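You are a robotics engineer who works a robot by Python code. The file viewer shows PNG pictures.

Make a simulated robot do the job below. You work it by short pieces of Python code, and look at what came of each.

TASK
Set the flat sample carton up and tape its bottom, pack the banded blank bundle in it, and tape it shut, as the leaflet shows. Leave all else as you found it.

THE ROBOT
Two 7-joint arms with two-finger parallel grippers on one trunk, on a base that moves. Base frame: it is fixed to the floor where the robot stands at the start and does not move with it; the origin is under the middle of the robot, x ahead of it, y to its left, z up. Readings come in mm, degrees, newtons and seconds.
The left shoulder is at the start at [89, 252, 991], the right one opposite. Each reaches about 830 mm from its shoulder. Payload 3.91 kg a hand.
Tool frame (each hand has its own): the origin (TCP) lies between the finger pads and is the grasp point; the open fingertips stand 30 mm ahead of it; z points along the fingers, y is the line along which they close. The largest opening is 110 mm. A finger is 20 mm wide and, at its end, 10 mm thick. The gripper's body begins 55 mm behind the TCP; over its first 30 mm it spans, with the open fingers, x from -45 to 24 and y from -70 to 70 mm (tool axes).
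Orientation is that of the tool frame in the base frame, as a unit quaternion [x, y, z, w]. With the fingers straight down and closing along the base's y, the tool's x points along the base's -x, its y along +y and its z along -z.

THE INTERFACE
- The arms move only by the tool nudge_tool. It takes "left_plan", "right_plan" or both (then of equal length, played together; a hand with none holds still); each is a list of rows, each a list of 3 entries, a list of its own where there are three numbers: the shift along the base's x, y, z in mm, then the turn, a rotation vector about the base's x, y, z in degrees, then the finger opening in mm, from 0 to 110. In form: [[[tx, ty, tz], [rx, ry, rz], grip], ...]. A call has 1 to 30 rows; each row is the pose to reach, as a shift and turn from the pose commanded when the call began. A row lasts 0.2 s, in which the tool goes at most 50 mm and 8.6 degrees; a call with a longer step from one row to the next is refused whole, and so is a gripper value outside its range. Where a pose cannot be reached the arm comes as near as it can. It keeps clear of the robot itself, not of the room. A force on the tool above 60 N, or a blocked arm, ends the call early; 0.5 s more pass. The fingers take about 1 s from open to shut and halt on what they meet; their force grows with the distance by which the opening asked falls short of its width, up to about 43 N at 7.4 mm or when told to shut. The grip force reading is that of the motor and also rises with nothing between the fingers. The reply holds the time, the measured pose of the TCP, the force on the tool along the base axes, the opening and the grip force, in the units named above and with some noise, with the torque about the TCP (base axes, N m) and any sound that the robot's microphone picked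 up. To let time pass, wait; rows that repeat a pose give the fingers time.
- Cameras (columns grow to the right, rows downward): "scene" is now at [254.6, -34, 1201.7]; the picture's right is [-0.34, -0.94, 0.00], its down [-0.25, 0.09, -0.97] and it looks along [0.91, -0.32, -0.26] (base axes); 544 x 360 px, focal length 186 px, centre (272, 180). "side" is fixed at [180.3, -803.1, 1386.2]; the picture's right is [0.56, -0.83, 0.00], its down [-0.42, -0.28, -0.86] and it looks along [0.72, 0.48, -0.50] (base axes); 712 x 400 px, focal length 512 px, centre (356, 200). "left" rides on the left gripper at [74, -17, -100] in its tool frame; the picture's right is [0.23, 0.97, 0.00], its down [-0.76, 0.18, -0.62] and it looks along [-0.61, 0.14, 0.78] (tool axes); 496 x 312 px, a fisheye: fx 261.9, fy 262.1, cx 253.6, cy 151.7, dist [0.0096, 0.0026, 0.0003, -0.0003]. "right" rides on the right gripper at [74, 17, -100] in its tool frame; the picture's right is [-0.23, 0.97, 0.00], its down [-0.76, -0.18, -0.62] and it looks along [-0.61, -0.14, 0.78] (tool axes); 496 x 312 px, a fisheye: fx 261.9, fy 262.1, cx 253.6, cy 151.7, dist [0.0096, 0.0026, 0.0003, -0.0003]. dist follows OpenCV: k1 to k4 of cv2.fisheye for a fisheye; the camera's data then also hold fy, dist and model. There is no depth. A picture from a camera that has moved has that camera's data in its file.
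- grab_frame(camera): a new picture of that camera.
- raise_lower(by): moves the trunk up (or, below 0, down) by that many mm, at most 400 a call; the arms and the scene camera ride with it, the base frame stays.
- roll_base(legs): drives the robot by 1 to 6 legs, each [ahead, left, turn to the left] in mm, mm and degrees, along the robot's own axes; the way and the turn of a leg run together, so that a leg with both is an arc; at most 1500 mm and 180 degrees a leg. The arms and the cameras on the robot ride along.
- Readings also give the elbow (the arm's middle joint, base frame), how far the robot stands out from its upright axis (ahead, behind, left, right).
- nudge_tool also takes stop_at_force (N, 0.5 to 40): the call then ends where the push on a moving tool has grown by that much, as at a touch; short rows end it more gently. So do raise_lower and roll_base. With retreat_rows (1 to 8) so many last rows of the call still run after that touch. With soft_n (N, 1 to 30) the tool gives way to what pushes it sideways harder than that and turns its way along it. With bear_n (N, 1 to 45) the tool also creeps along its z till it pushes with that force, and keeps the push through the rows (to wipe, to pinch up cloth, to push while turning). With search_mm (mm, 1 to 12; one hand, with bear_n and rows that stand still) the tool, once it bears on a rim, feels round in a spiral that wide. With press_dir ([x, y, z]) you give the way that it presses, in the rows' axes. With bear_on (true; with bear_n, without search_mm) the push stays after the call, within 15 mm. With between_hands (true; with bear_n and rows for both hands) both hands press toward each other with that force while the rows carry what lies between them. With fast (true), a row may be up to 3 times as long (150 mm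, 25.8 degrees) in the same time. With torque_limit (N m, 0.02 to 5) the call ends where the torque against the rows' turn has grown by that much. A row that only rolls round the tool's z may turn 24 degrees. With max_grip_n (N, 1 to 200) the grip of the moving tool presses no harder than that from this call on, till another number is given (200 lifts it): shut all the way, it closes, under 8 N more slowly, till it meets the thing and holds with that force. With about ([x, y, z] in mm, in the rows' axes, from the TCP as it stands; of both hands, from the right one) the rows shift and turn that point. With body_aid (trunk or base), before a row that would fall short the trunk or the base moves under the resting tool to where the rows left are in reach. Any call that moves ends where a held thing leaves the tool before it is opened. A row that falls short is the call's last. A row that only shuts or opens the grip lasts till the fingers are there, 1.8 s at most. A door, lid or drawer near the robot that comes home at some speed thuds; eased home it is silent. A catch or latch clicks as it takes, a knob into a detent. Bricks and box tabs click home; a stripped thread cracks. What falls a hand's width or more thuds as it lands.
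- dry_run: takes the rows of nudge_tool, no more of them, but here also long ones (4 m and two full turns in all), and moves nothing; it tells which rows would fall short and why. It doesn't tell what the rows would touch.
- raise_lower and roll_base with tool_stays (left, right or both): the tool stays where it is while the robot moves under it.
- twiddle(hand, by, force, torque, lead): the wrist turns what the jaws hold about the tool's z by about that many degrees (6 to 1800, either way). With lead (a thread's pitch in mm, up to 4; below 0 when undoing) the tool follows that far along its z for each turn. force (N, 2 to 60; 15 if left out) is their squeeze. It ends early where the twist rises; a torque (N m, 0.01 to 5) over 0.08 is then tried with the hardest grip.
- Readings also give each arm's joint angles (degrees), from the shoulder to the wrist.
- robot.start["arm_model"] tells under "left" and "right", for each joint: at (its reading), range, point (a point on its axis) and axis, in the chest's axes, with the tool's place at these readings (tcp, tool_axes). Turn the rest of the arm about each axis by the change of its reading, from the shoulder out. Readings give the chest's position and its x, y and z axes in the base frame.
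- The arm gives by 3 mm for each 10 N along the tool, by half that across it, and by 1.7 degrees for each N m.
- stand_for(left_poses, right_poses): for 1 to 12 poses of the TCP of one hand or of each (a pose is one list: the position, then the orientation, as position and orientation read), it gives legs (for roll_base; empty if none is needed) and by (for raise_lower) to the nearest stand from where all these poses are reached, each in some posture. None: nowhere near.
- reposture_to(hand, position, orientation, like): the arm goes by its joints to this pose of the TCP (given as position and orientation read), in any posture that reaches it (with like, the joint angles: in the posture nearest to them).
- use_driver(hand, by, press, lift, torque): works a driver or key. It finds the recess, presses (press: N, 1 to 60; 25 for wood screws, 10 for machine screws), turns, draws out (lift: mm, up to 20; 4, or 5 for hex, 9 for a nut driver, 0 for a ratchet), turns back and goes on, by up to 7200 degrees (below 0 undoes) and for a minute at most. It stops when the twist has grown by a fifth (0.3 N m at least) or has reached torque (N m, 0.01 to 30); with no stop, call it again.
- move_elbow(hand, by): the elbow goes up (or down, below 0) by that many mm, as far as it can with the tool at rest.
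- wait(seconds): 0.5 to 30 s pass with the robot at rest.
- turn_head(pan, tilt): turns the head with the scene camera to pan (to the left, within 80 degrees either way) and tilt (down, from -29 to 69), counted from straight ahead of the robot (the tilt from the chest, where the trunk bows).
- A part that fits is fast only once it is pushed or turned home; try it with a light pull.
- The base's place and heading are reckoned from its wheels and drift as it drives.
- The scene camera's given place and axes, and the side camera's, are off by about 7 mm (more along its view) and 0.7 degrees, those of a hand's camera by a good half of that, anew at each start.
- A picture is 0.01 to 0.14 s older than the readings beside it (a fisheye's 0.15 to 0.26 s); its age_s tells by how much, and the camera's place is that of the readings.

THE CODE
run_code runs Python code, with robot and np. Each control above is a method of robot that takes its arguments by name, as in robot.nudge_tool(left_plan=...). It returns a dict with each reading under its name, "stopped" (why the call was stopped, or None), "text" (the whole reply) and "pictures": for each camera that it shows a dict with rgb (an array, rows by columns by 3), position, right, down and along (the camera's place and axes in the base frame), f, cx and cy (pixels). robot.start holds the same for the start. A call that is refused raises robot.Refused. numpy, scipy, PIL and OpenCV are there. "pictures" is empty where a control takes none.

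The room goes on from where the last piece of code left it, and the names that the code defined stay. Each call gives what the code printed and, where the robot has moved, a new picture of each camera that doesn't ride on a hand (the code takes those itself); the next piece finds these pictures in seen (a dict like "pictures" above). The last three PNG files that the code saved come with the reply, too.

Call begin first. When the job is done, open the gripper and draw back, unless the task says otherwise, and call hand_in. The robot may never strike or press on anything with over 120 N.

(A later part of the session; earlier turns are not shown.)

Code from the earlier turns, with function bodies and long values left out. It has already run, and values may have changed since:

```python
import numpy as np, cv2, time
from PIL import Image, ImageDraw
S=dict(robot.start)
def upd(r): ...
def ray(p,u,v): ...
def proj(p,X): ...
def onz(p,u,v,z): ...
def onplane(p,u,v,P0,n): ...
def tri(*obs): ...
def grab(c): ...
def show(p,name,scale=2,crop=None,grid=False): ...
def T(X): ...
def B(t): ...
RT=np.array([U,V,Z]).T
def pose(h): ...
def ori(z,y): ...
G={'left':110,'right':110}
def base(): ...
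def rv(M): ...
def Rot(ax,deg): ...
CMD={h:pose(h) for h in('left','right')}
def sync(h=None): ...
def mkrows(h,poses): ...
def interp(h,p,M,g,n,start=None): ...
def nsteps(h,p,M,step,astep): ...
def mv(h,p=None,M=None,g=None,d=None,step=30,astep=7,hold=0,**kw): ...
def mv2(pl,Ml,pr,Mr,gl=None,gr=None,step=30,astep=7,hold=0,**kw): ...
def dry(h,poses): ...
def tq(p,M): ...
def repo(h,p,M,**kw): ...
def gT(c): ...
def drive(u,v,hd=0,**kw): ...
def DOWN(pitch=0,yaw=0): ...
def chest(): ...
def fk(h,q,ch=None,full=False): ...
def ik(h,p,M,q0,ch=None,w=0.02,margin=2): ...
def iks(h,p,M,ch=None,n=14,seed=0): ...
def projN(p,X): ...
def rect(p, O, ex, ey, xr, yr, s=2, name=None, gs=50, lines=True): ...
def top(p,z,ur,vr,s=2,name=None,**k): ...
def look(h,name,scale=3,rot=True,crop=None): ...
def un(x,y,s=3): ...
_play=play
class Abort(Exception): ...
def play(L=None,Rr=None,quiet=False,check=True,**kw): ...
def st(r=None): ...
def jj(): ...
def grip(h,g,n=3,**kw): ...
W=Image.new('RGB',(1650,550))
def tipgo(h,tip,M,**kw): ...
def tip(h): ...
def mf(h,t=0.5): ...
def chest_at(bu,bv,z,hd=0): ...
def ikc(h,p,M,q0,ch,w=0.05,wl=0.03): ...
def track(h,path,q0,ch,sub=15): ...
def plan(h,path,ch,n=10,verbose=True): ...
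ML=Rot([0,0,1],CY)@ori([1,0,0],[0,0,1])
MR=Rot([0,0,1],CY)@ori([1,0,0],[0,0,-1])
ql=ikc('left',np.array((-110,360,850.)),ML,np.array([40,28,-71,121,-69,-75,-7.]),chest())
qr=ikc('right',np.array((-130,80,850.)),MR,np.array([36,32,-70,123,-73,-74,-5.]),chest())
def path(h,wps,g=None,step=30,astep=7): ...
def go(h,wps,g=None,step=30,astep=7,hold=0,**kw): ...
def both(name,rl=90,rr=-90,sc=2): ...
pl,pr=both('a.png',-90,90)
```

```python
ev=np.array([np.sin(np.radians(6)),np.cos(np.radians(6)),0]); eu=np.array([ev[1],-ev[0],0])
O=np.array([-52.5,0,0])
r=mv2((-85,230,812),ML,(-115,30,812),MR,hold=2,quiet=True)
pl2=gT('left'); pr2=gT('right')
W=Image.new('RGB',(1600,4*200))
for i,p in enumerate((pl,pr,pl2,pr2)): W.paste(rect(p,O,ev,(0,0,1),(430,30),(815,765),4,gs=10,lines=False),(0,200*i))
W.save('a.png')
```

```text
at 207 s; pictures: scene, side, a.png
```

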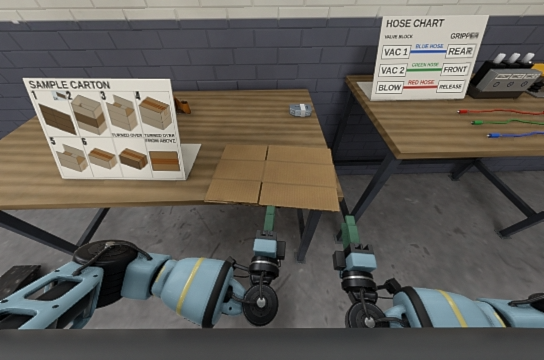

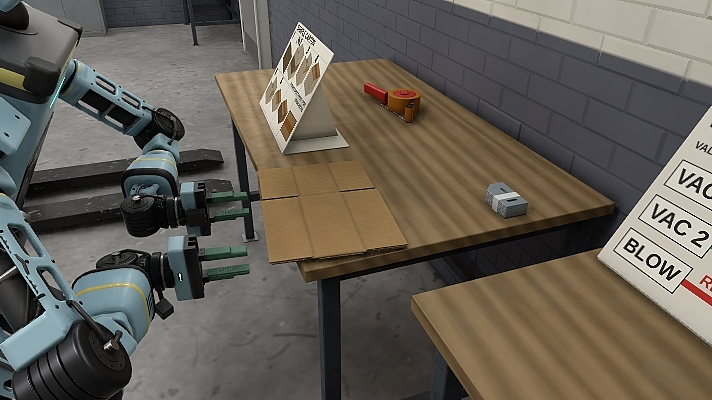

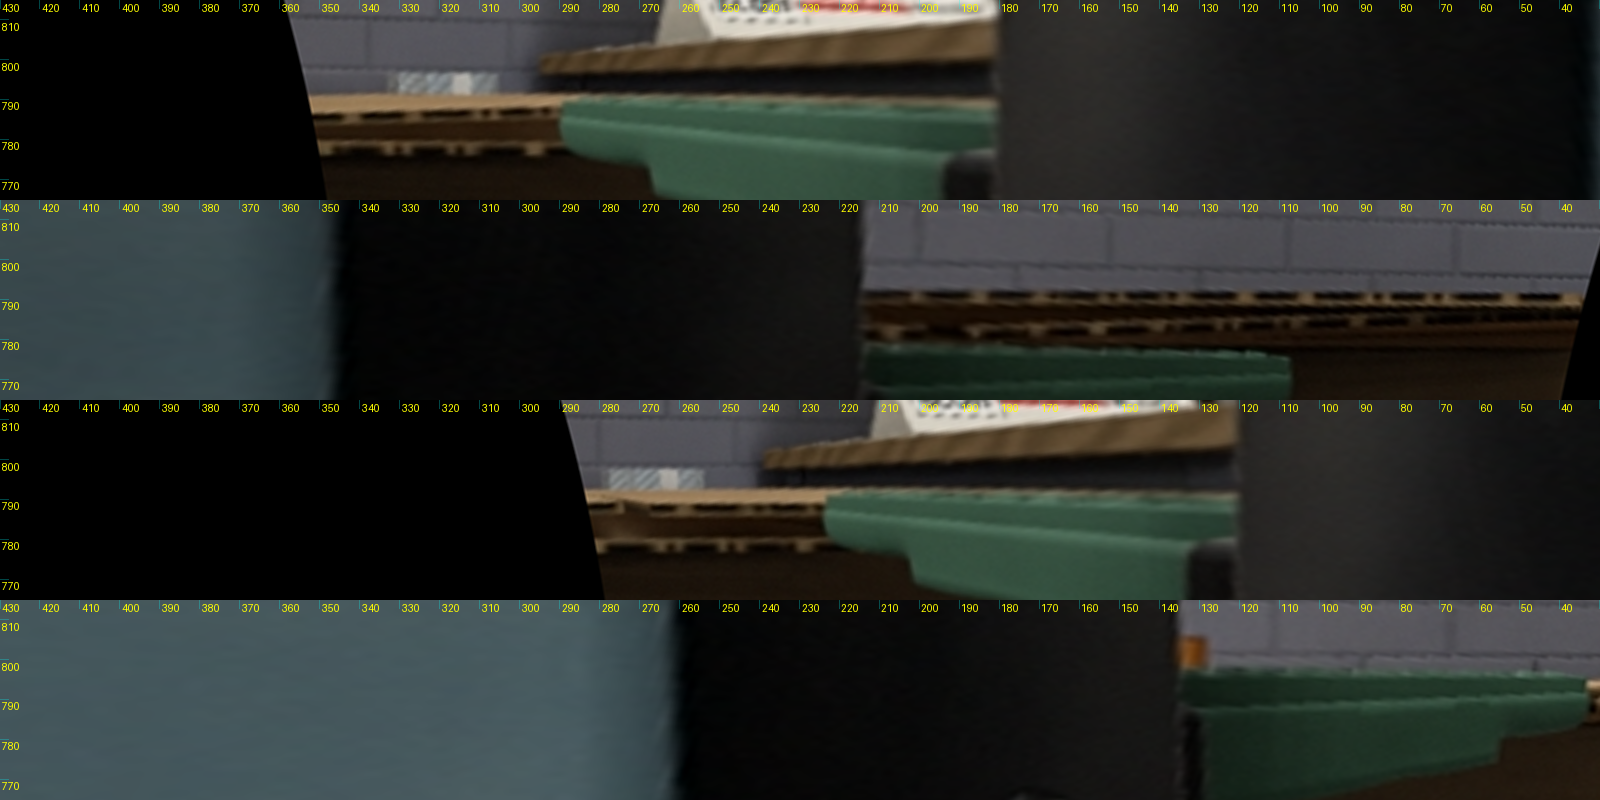

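```python
def cp(s,d,z): return O+s*ev+d*eu+np.array([0,0,z])
ML=ori(eu,[0,0,1]); MR=ori(eu,[0,0,-1])
r=mv2(cp(330,-70,830),ML,cp(160,-50,788),MR,gl=60,gr=36,quiet=True)
r=mv('right',cp(160,-2,788),MR,step=5,stop_at_force=3)
r=grip('right',0)
pl,pr=both('a.png',90,-90,1.5)
```

```text
Traceback (most recent call last):
  File "code38", line 4, in <module>
    r=mv2(cp(330,-70,830),ML,cp(160,-50,788),MR,gl=60,gr=36,quiet=True)
  File "code6", line 47, in mv2
    return play(a_+[a_[-1]]*hold,b_+[b_[-1]]*hold,**kw)
  File "code17", line 10, in play
    if 'every row is in reach' not in t: raise Abort(t)
                                         ^^^^^^^^^^^^^^
Abort: right hand would fall short: row 5 (row 5: the arm would meet the other arm; short by 7.0 mm and 0.0 degrees; the last pose is in reach with the trunk moved by 50.0 mm; with body_aid the robot looks for a place from which the rows are in reach)
at 207 s; pictures: scene, side
```

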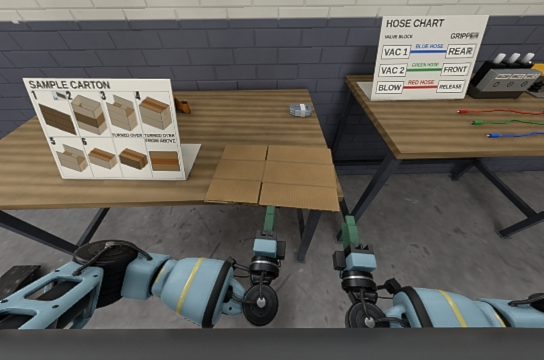

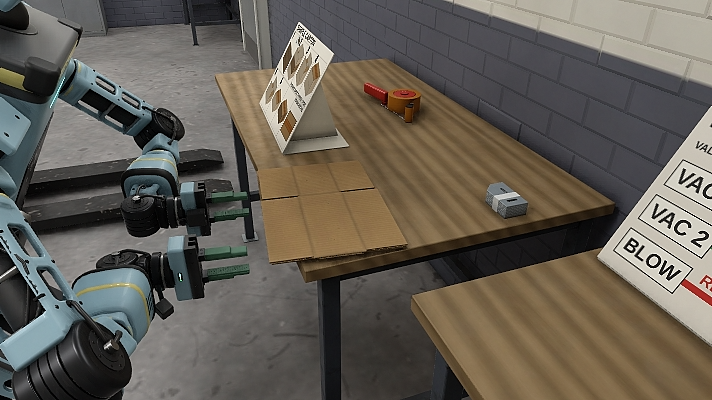

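```python
def play(L=None,Rr=None,quiet=False,check=True,**kw):
    if check:
        n=max(len(x) for x in (L,Rr) if x); args={}
        for h,x in(('left',L),('right',Rr)):
            if x:
                x=x+[x[-1]]*(n-len(x))
                k=max(1,int(np.ceil(n/29))); xs=x[k-1::k]+([x[-1]] if n%k else [])
                args[h+'_plan']=mkrows(h,xs)
        t=robot.dry_run(**args)['text']
        if 'fall short' in t: raise Abort(t)
    return _play(L,Rr,quiet,**kw)
MR2=Rot([0,0,1],15)@MR
r=mv2(cp(340,-70,830),ML,cp(140,-50,788),MR2,gl=60,gr=36,quiet=True)
r=mv('right',cp(150,-1,788),MR2,step=5,stop_at_force=3)
r=grip('right',0)
pl,pr=both('a.png',90,-90,1.5)
```

```text
>> stops so far: 1
L [-85.9 347.9 832. ] z [0.99, -0.1, 0.0] y [0.0, 0.01, 1.0] F [-0.2  0.8 -0.1] w 59.7 g 0.0
R [-37.8 149.  786.9] z [0.99, 0.15, -0.0] y [-0.0, -0.0, -1.0] F [-0.2  0.4 -0.7] w 35.6 g 0.0
  >> left_mean force: [-0.1, 0.13, -0.18]
  >> right_mean force: [-0.05, 0.03, -0.12]
  >> stops so far: 1
L [-85.9 347.9 832. ] z [0.99, -0.1, 0.0] y [0.0, 0.01, 1.0] F [0.7 0.  0.1] w 59.7 g 0.2
R [-37.8 149.  787. ] z [0.99, 0.15, -0.0] y [-0.0, -0.01, -1.0] F [ 0.5  0.6 -0.2] w 10.2 g 43.1
at 212 s; pictures: scene, side, a.png
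```

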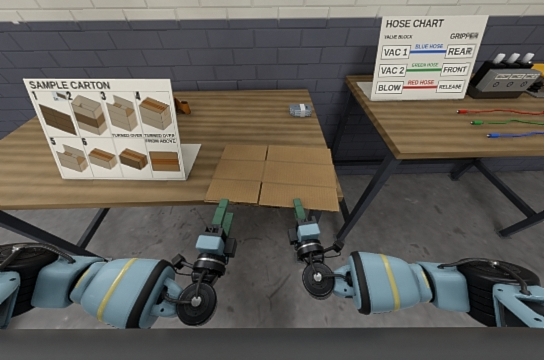

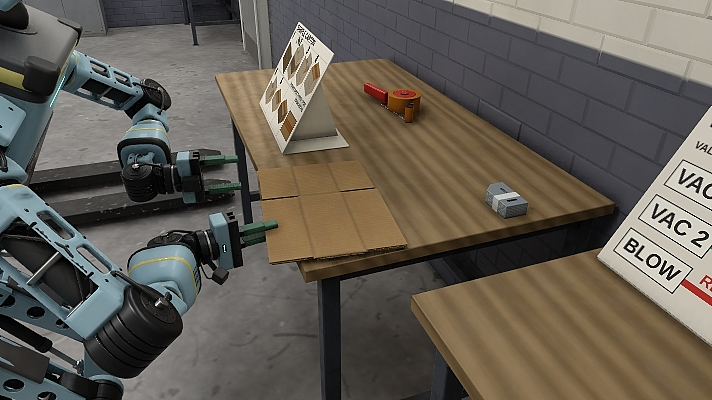

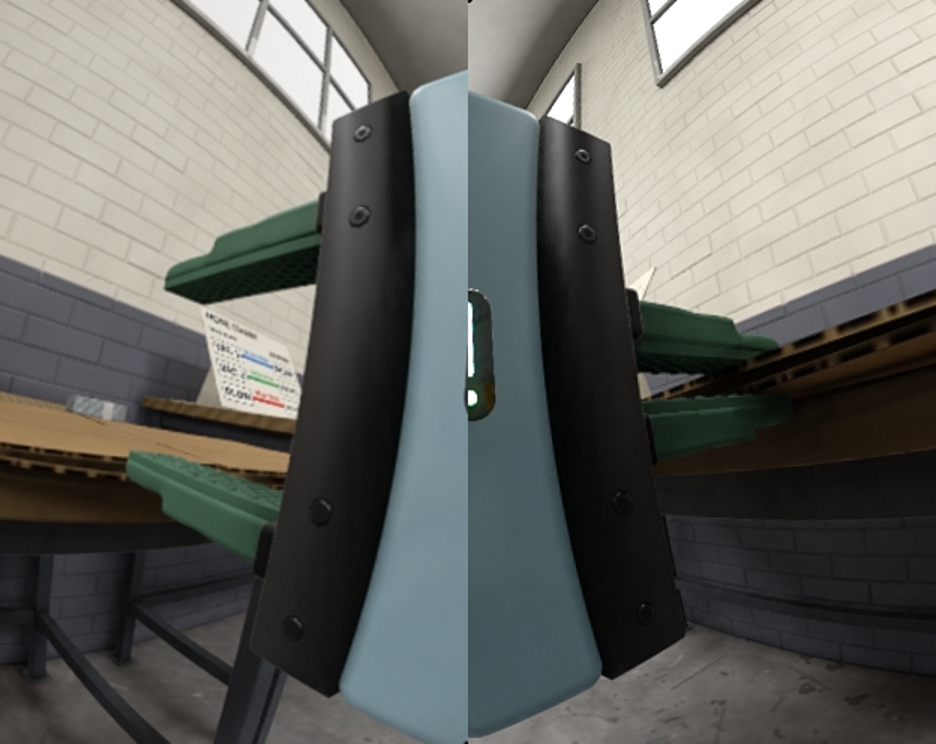

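```python
def corner_pose(c,pitch,w=60):
    M=Rot(ev,pitch)@ML; return np.array(c)-30*M[:,2]+w/2*M[:,1],M
def corner(h='left'):
    p,M=pose(h); c=p+30*M[:,2]-S[h+'_width']/2*M[:,1]; return np.array([(c-O)@ev,(c-O)@eu,c[2]])
r=mv('left',*corner_pose(cp(296,-15,787),25),hold=1,quiet=True); print(corner())
r=mv('left',*corner_pose(cp(296,-6,787),25),hold=2,quiet=True); print(corner())
def zoomL(name,h='left',ang=90,c=None,sc=6,half=(60,45)):
    p=gT(h); P,M=pose(h); c=P+30*M[:,2]-S[h+'_width']/2*M[:,1] if c is None else c; x,y=proj(p,c)
    im=Image.fromarray(p['rgb']).crop((int(x-half[1]),int(y-half[0]),int(x+half[1]),int(y+half[0])))
    im=im.rotate(ang,expand=True); im=im.resize((im.width*sc,im.height*sc),Image.BICUBIC); im.save(name); return im
zoomL('a.png')
r=mv('left',*corner_pose(cp(296,8,787),25),step=1,stop_at_force=2); print(corner())
zoomL('b.png')
```

```text
[296.  -14.8 785.4]
[295.9  -5.5 786.8]
STOPPED: stopped in row 9 (left hand): the force on the tool changed by as much as was asked; the commanded pose now li
  >> stops so far: 1
L [-33.5 293.7 823.3] z [0.9, -0.09, -0.42] y [0.42, -0.05, 0.91] F [ 0.7 -0.4  0.2] w 59.7 g 0.1
R [-37.7 149.  786.9] z [0.99, 0.15, -0.0] y [-0.0, -0.01, -1.0] F [-0.4 -0.9 -0.1] w 10.2 g 43.3
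[294.3   2.9 783.6]
at 216 s; pictures: scene, side, a.png, b.png
```

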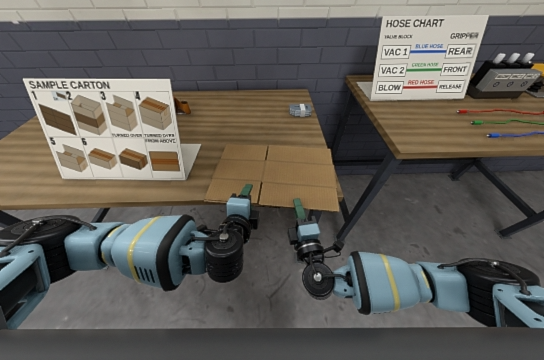

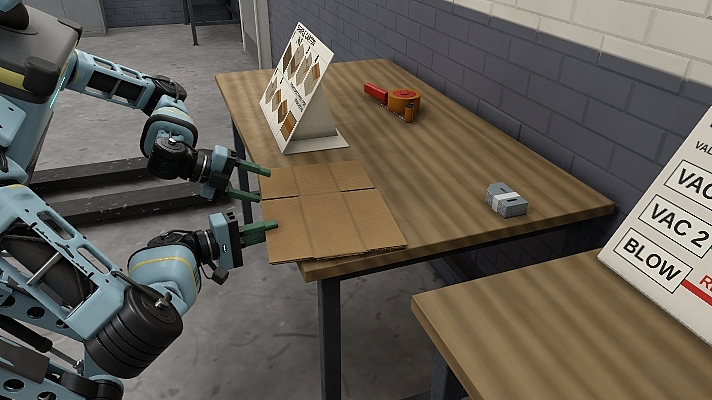

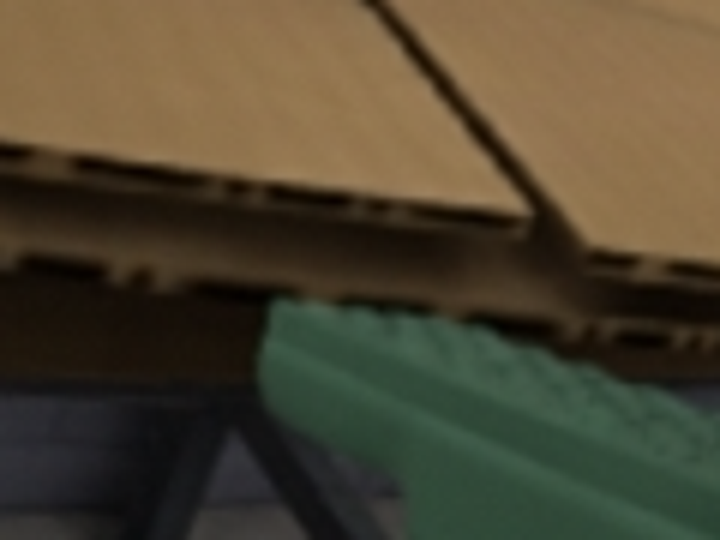

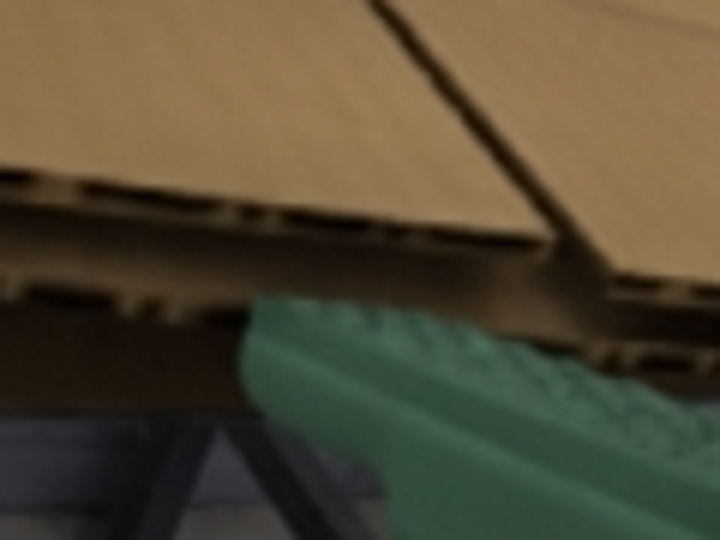

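```python
r=mv('left',d=(0,0,5),hold=2,quiet=True); print(corner())
zoomL('a.png',sc=4)
r=mv('left',d=4*eu,step=1,hold=3,quiet=True); print(corner(),mf('left'))
zoomL('b.png',sc=4)
```

```text
[295.1   1.3 789.2]
[296.4   5.6 789.5] [-1.4  0.4 -0.2]
at 219 s; pictures: scene, side, a.png, b.png
```

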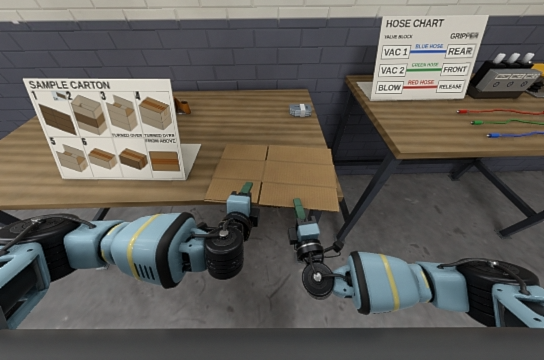

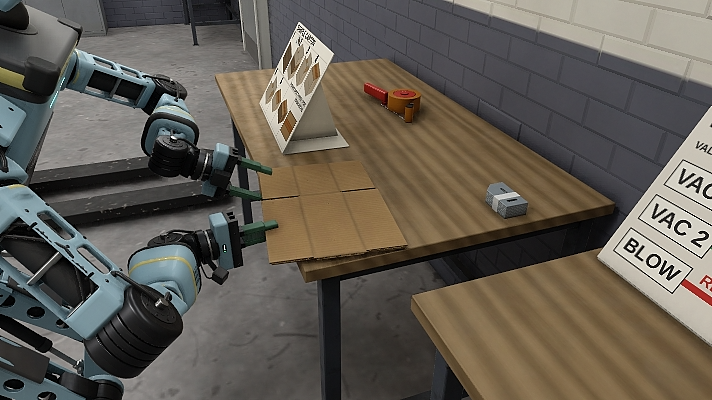

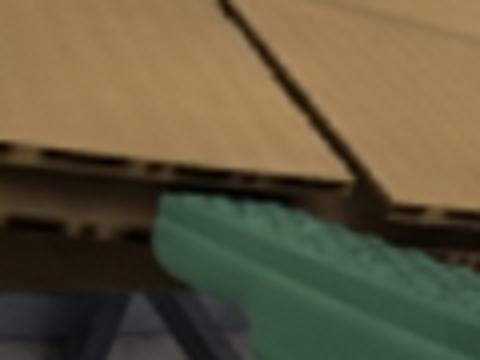

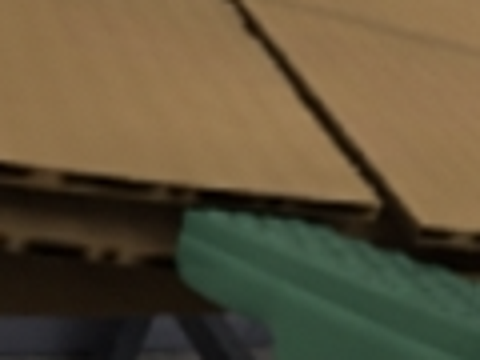

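```python
r=mv('left',d=1.5*eu+np.array([0,0,4]),step=1,hold=2,quiet=True); print(corner(),mf('left'))
zoomL('a.png',sc=4)
r=mv('left',d=2.5*eu+np.array([0,0,3]),step=1,hold=2,quiet=True); print(corner(),mf('left'))
zoomL('b.png',sc=4)
```

```text
[295.7   7.3 794.7] [-1.5 -0.2 -0. ]
[296.5   8.8 796.1] [-2.6  0.2 -0.1]
at 223 s; pictures: scene, side, a.png, b.png
```

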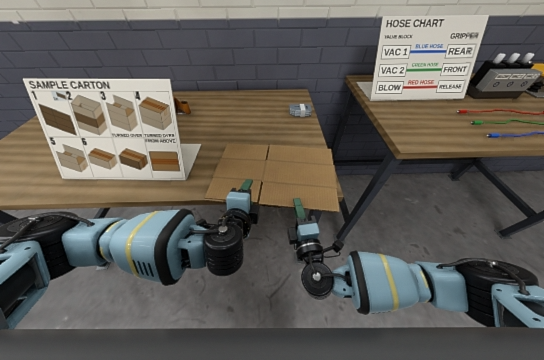

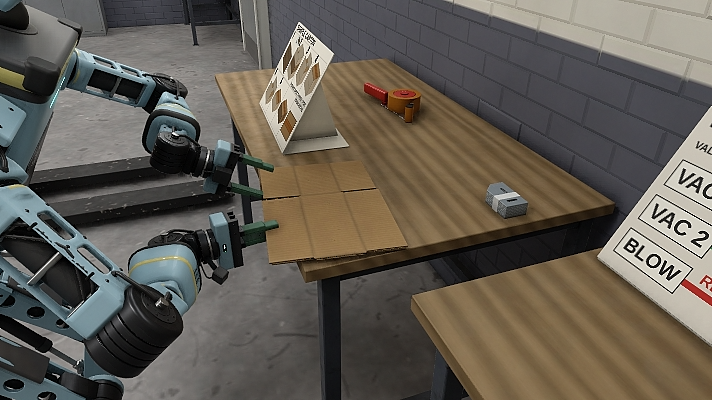

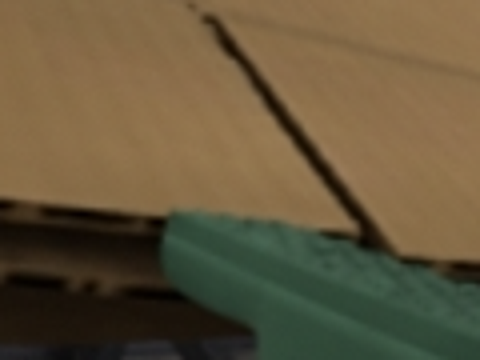

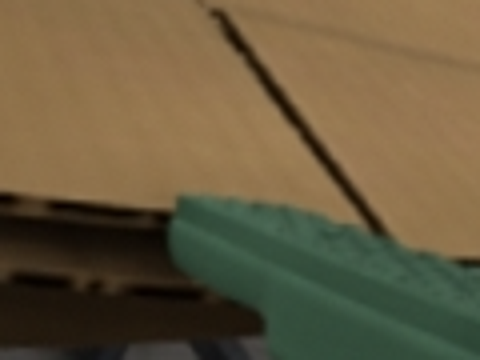

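```python
r=mv('left',d=-45*eu+30*ev+np.array([0,0,10]),quiet=True)
r=grip('right',34,quiet=True)
r=mv('right',cp(75,2,788),MR2,step=15,quiet=True)
r=grip('right',0)
s_=gT('scene'); top(s_,792,(-100,260),(-30,470),1.6,'a.png')
def arc(h,c,ax,deg,n,g=None,start=None,shift=(0,0,0)):
    p0,M0=start or CMD[h]; c=np.array(c,float); out=[]
    for i in range(1,n+1):
        Q=Rot(ax,deg*i/n); out.append((c+Q@(p0-c)+np.array(shift)*i/n,Q@M0,G[h] if g is None else g))
    return out
R0=CMD['right']
r=play(Rr=arc('right',cp(75,84,789),ev,25,10)+[]); r=upd(robot.wait(seconds=0.5)); print(S['right_mean force'] if 'right_mean force' in S else '',RT.T@np.array(S['right_torque'])*100)
look('left','b.png',2,False)
```

```text
>> left_mean force: [0.0, -0.06, 0.12]
  >> right_mean force: [-0.27, 0.17, 0.59]
  >> stops so far: 1
L [-68.5 328.4 846.3] z [0.9, -0.09, -0.42] y [0.41, -0.05, 0.91] F [0.9 0.  0.5] w 59.3 g 0.0
R [-40.7  74.7 786.2] z [0.99, 0.15, 0.0] y [0.0, -0.0, -1.0] F [-1.  -0.6  1. ] w 7.7 g 43.3
  off right [-1.8  1.   5.5] 2.5
  >> stops so far: 1
L [-68.9 328.4 846.5] z [0.91, -0.09, -0.41] y [0.41, -0.05, 0.91] F [-0.  -0.6 -0.4] w 59.3 g 0.0
R [-36.4  75.1 825.8] z [0.91, 0.17, -0.37] y [-0.38, 0.04, -0.92] F [-3.  -0.7  4.7] w 9.7 g 42.6
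[-2.11, 0.37, 4.68] [  11.1 -135.    -6. ]
at 231 s; pictures: scene, side, a.png, b.png
```

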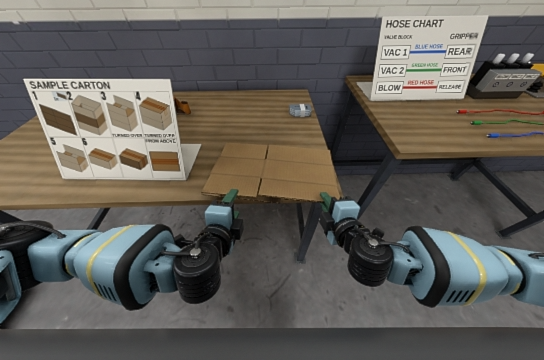

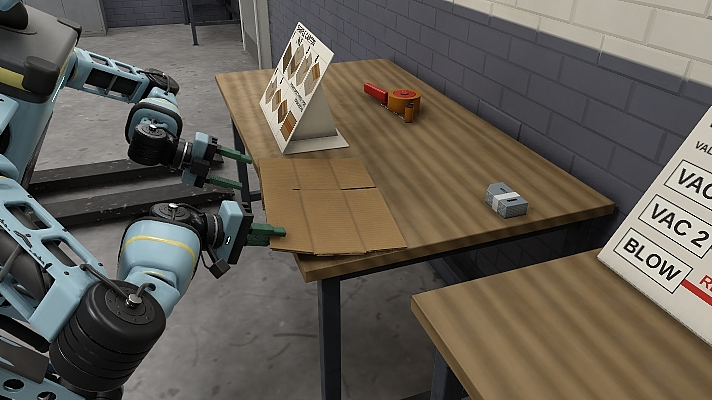

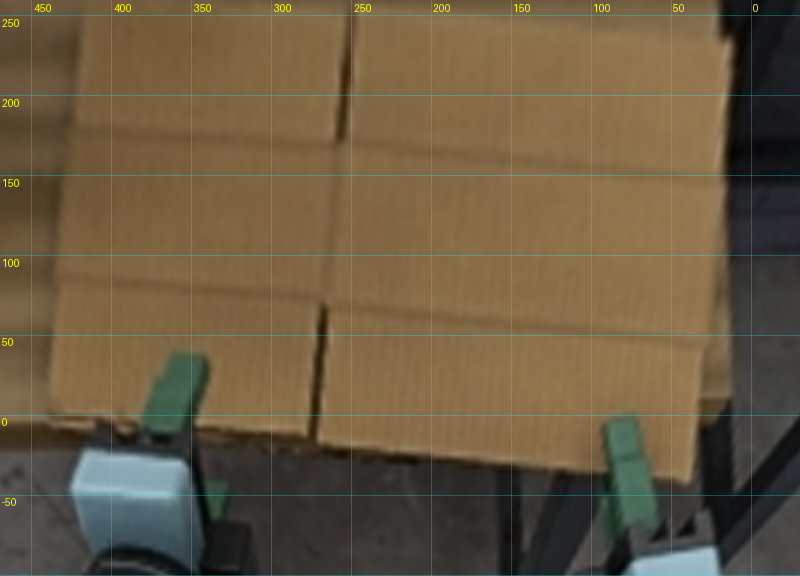

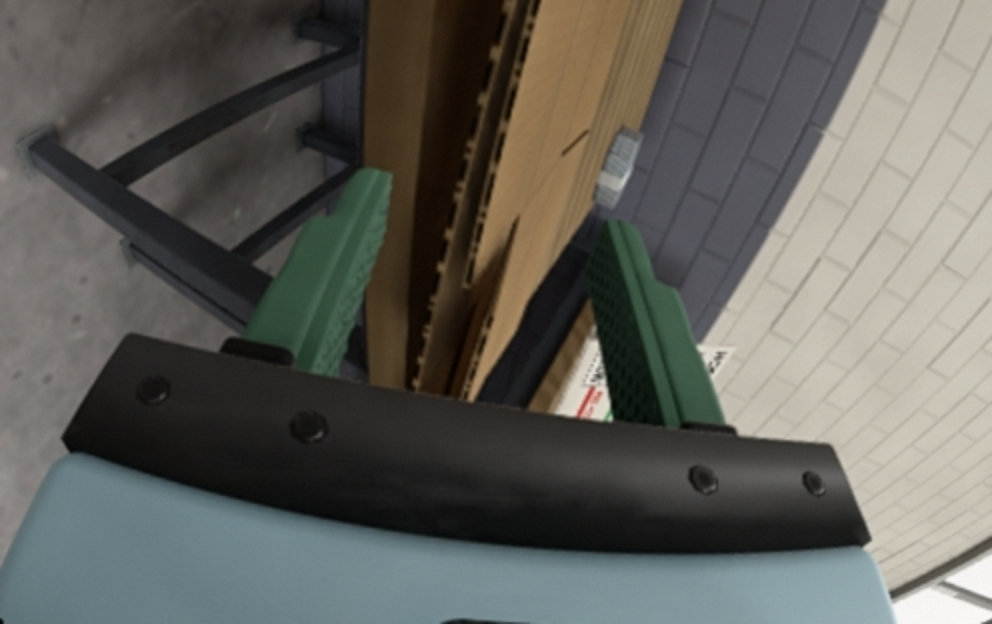

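```python
r=mv('left',cp(300,-75,830),ML,g=110,hold=3,quiet=True)
pl=gT('left')
Image.fromarray(pl['rgb']).rotate(90,expand=True).crop((0,100,312,400)).resize((1092,1050),Image.BICUBIC).save('a.png')
rect(pl,O+3*eu,ev,(0,0,1),(400,100),(860,780),4,'b.png',gs=10,lines=False); print(mf('right'),RT.T@np.array(S['right_torque'])*100)
```

```text
[-1.7 -0.8  4.3] [   7.9 -132.4   -7. ]
at 233 s; pictures: scene, side, a.png, b.png
```

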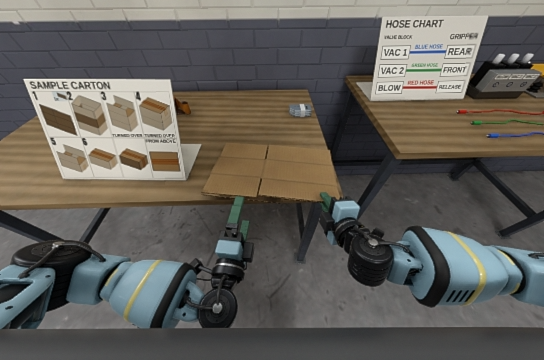

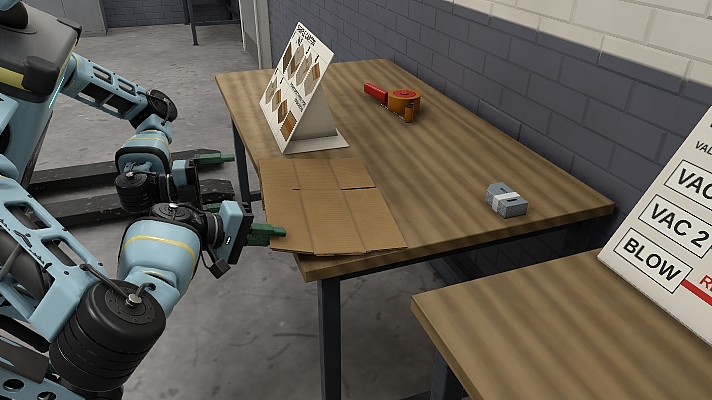

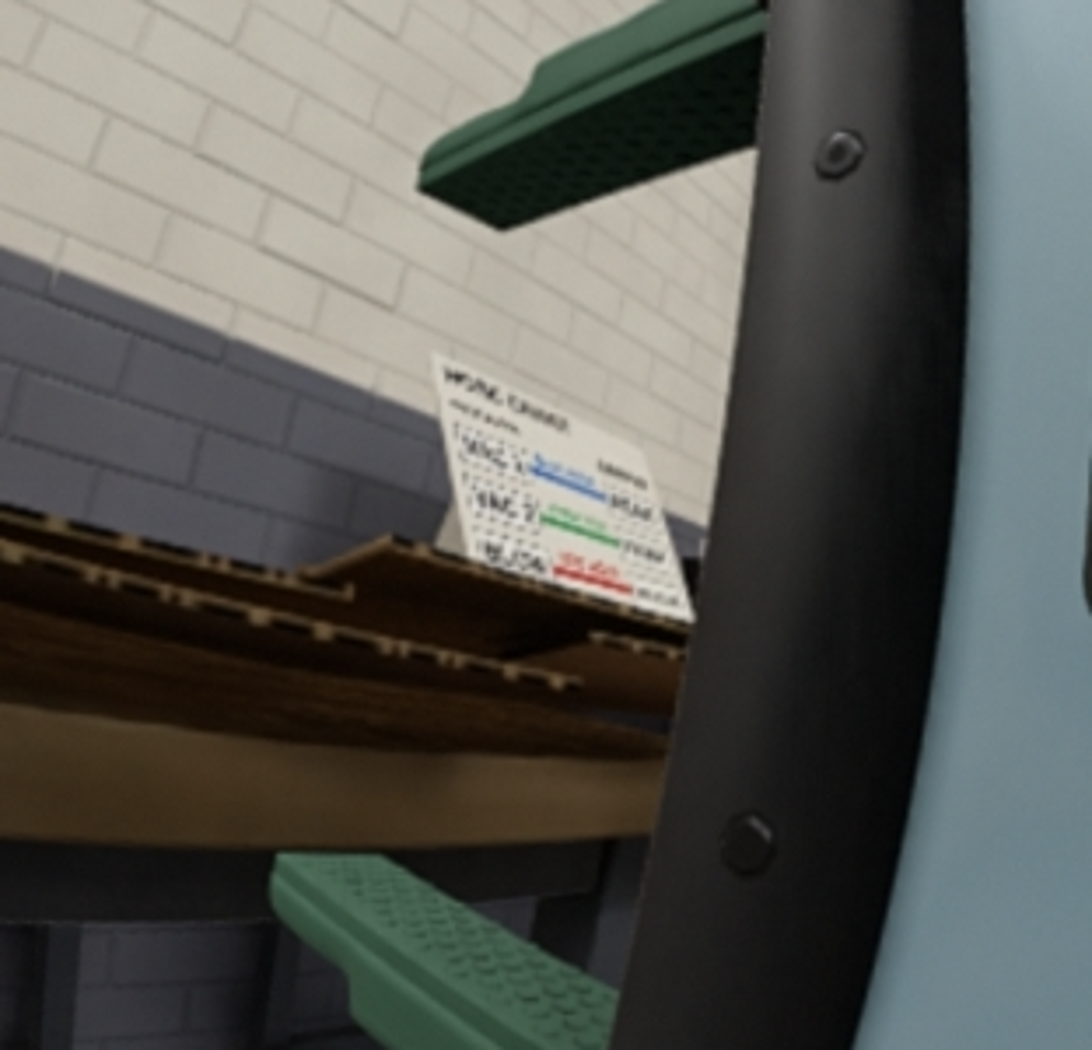

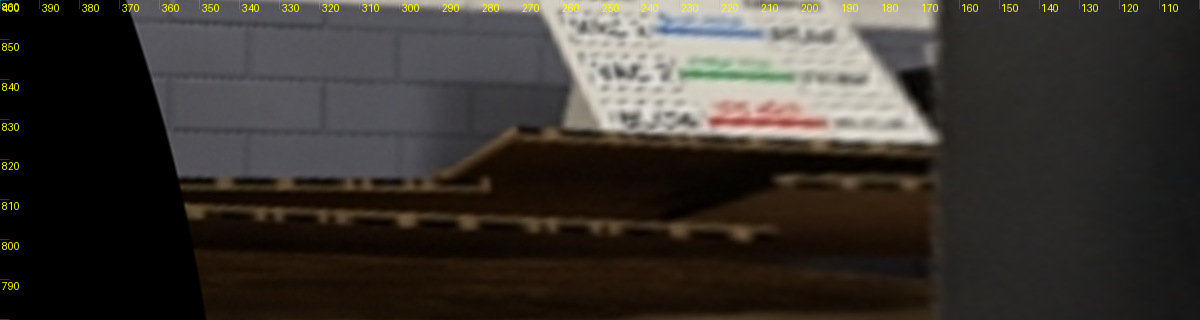

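```python
def unr(x,y,sc,x0,y0):  # picture rotated by +90, cropped at x0,y0, scaled
    xr=x/sc+x0; yr=y/sc+y0; return 496-yr, xr
r=mv('left',*corner_pose(cp(250,-20,820),8,80),g=80,hold=3,quiet=True); print(corner())
pl3=gT('left')
Image.fromarray(pl3['rgb']).rotate(90,expand=True).crop((0,200,240,400)).resize((1080,900),Image.BICUBIC).save('a.png')
```

```text
[251.1 -20.5 823.3]
at 234 s; pictures: scene, side, a.png
```

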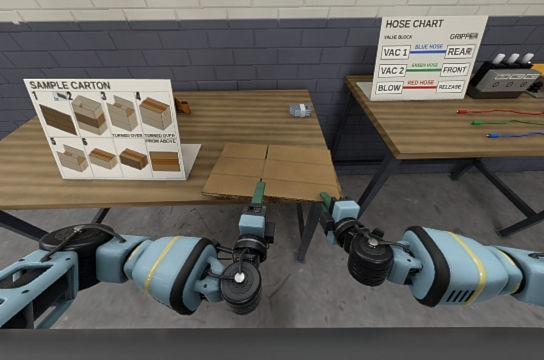

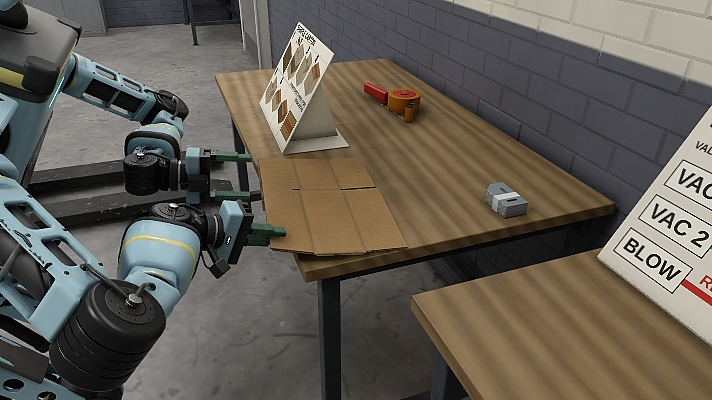

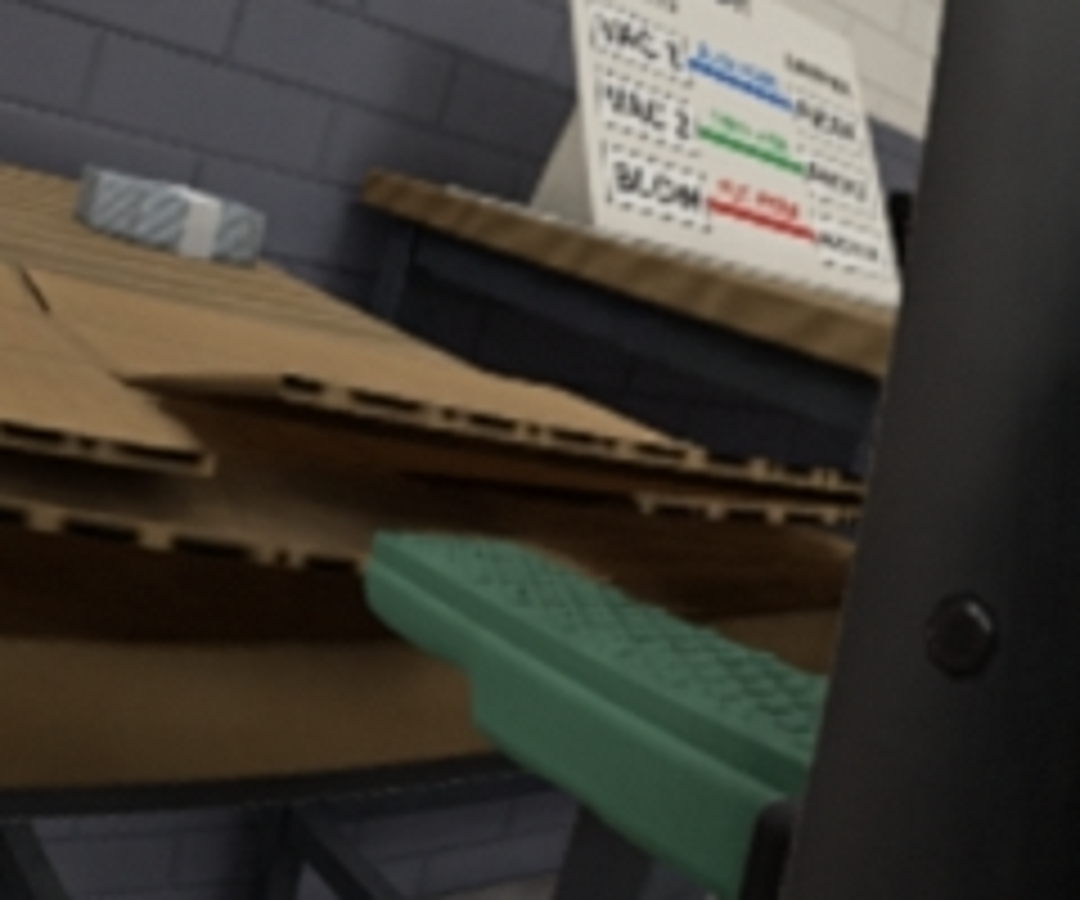

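```python
def sdz(X): return np.array([(X-O)@ev,(X-O)@eu,X[2]])
for n,a_,b_ in [('topshort',(352,593),(212,466)),('toplong',(388,541),(283,383)),('botshort',(590,638),(637,502))]:
    X,e=tri((pl,*unr(*a_,3.5,0,100)),(pl3,*unr(*b_,4.5,0,200))); print(n,sdz(X),e)
print('finger',sdz(onplane(pl3,*unr(375,535,4.5,0,200),cp(0,-20.5,0),eu)))
```

```text
topshort [271.4  14.7 813.7] [0.3, 0.3]
toplong [263.1  16.6 827.6] [0.7, 0.7]
botshort [190.8  18.2 814.3] [0.6, 0.6]
finger [260.8 -20.5 818.5]
at 234 s; pictures: none, as the robot has not moved
```

```python
r=mv('left',d=-12*ev+20*eu+np.array([0,0,1]),step=10,hold=1,quiet=True); print(corner())
r=mv('left',d=38*eu+np.array([0,0,-2]),step=3,stop_at_force=2.5); print(corner())
Image.fromarray(gT('left')['rgb']).rotate(90,expand=True).crop((0,200,240,400)).resize((720,600),Image.BICUBIC).save('a.png')
```

```text
[239.8   0.1 824.2]
  >> stops so far: 1
L [-15.5 236.3 864.4] z [0.98, -0.11, -0.14] y [0.14, -0.02, 0.99] F [-0.4  0.7 -1.3] w 80.1 g 0.2
R [-35.7  73.8 824. ] z [0.91, 0.17, -0.37] y [-0.39, 0.04, -0.92] F [ 0.1 -0.1  4.3] w 9.8 g 42.5
[238.7  36.2 820.6]
at 239 s; pictures: scene, side, a.png
```

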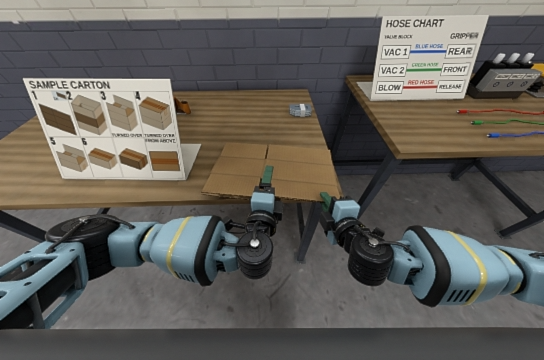

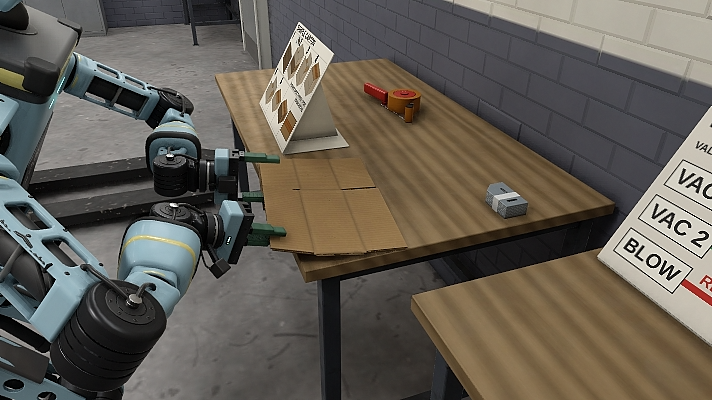

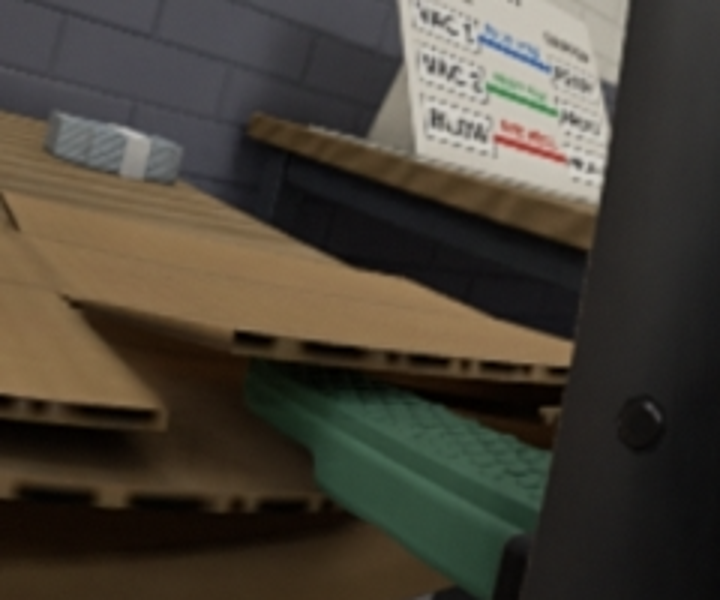

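```python
p0,M0=CMD['right']
x=[(p0+np.array([0,0,1.])*i*2.5,M0,10+i*8) for i in range(1,7)]
r=play(Rr=x+[x[-1]]*2)
Image.fromarray(gT('left')['rgb']).rotate(90,expand=True).crop((0,200,240,400)).resize((720,600),Image.BICUBIC).save('a.png')
Image.fromarray(gT('right')['rgb']).rotate(-90,expand=True).resize((624,992),Image.BICUBIC).save('b.png')
```

```text
>> left_mean force: [-0.03, -0.41, -0.91]
  >> right_mean force: [0.14, 0.05, 0.32]
  >> stops so far: 1
L [-13.8 235.8 864.2] z [0.98, -0.11, -0.14] y [0.14, -0.02, 0.99] F [ 0.4  0.1 -0.4] w 80.1 g 0.3
R [-36.8  73.6 836.5] z [0.9, 0.16, -0.41] y [-0.42, 0.03, -0.91] F [-0.  -0.6 -0.2] w 57.7 g 0.1
at 240 s; pictures: scene, side, a.png, b.png
```

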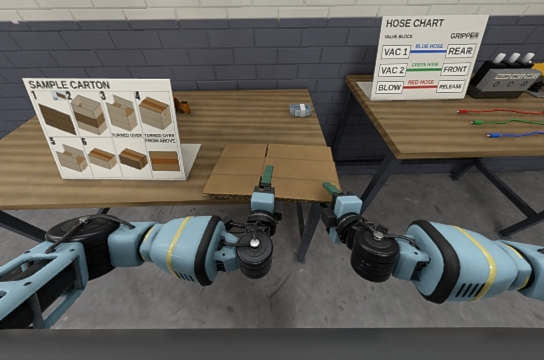

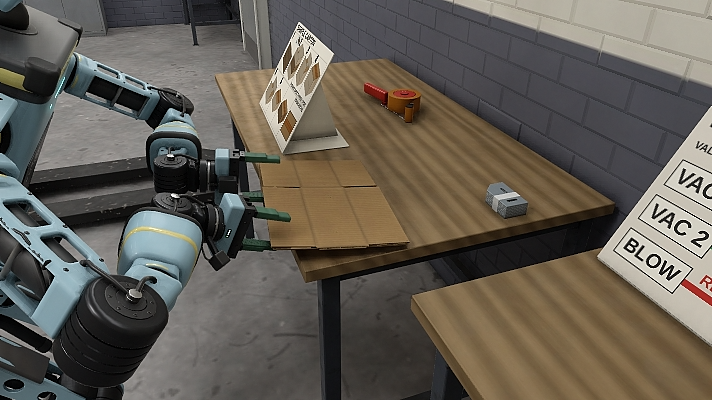

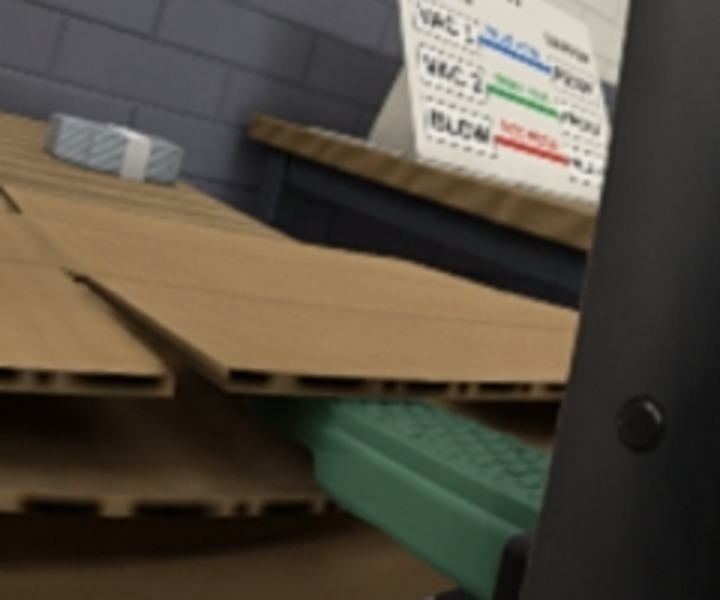

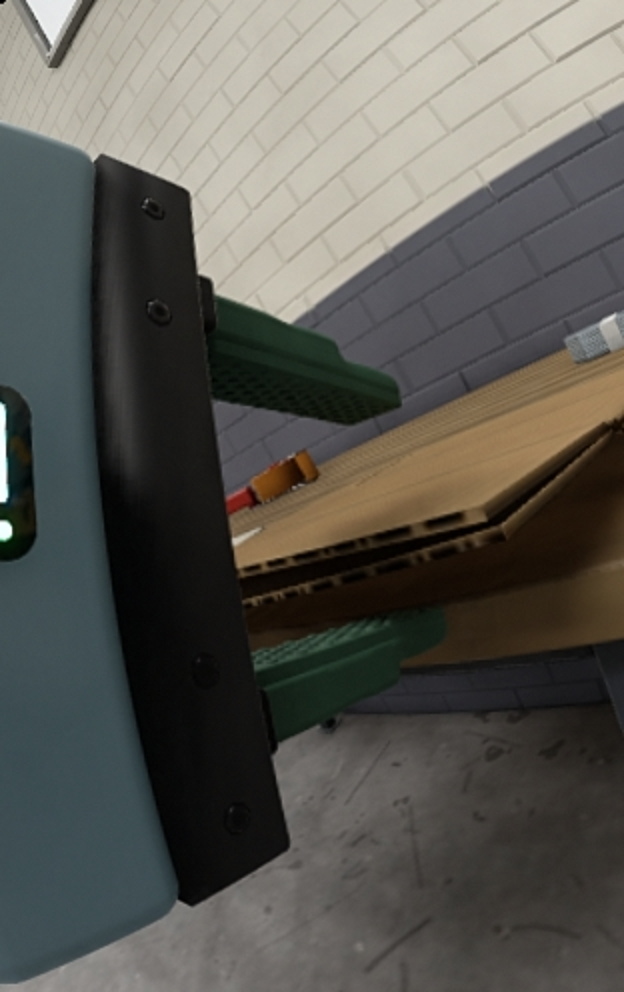

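```python
r=mv('right',cp(70,12,841),MR2,g=58,step=5,astep=4,hold=2,quiet=True); print(mf('right'),mf('left'))
for i in range(5):
    r=mv('left',d=(0,0,-5.5),step=2,quiet=True); fl=mf('left'); print(corner(),fl,RT.T@np.array(S['right_mean force']))
    if fl[2]>7: break
Image.fromarray(gT('left')['rgb']).rotate(90,expand=True).crop((0,200,240,400)).resize((720,600),Image.BICUBIC).save('a.png')
Image.fromarray(gT('right')['rgb']).rotate(-90,expand=True).resize((468,744),Image.BICUBIC).save('b.png')
```

```text
[0.1 0.2 0.2] [ 0.2 -0.1 -0.8]
[239.5  37.2 814.4] [-0.1  0.3 -0.1] [ 0.1  0.3 -0.4]
[238.9  38.5 810. ] [ 0.1 -0.  -0.4] [-0.2  0.4 -0.5]
[237.3  39.6 804.5] [ 0.  -0.1  1. ] [-0.1 -0.2 -1.6]
[238.6  38.  799.9] [ 0.1 -0.2  1.9] [-0.2 -0.1 -2.1]
[239.2  37.4 793.7] [-0.4 -0.3  4. ] [ 0.5  0.3 -2.5]
at 250 s; pictures: scene, side, a.png, b.png
```

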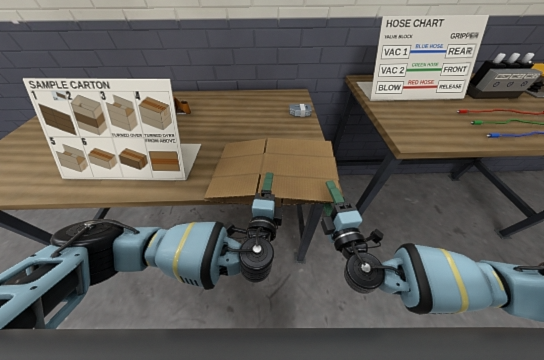

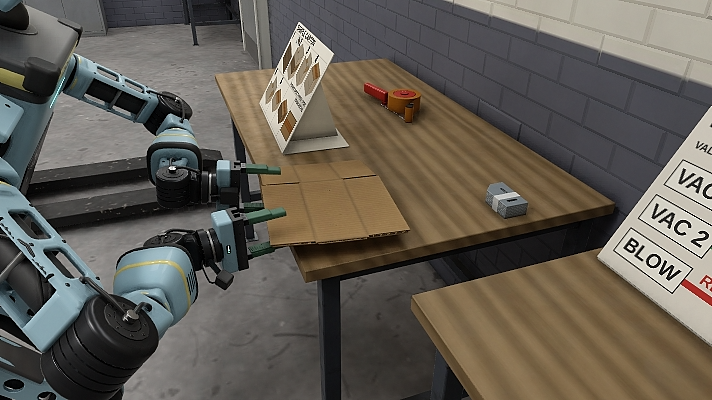

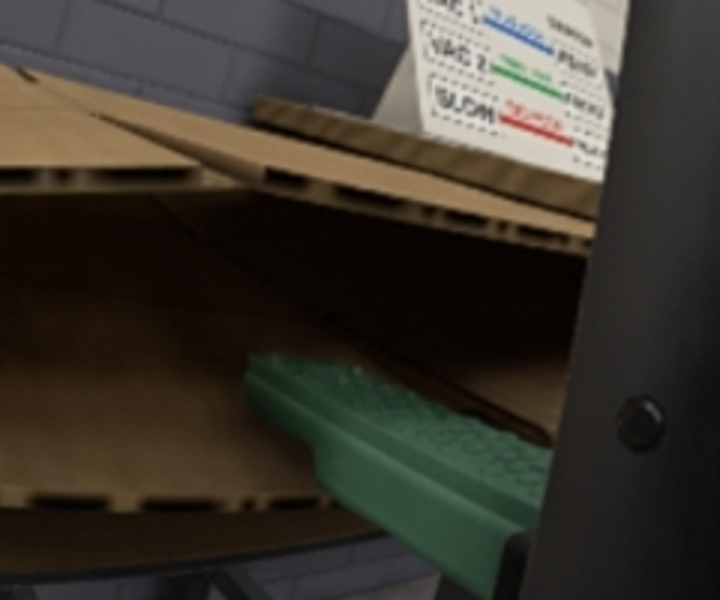

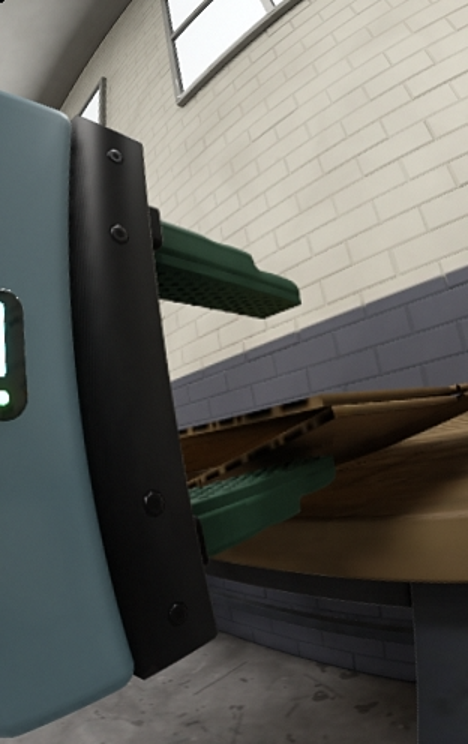

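```python
p0,M0=CMD['left']
x=[(p0+M0[:,1]*i*3,M0,80+i*6) for i in range(1,6)]
r=play(L=x+[x[-1]],quiet=True); print(corner(),mf('left'))
pR0=CMD['right'][0].copy()
for th in (24,32,41):
    d=(111*np.cos(np.radians(16))-111*np.cos(np.radians(th)))*ev+np.array([0,0,111*(np.sin(np.radians(th))-np.sin(np.radians(16)))])
    r=mv('right',pR0+d,step=4,quiet=True); print(th,mf('left'),RT.T@np.array(S['right_mean force']))
show(gT('scene'),'a.png',4,(180,110,380,260))
```

```text
[239.3  37.  794.1] [-1.3  0.2  3. ]
24 [-1.3 -0.1  3.9] [ 0.9 -0.7 -2.7]
32 [-0.9  1.3  3.6] [ 0.4 -2.4 -1.7]
41 [-0.1  1.7  3.4] [-0.1 -3.  -1.1]
at 258 s; pictures: scene, side, a.png
```

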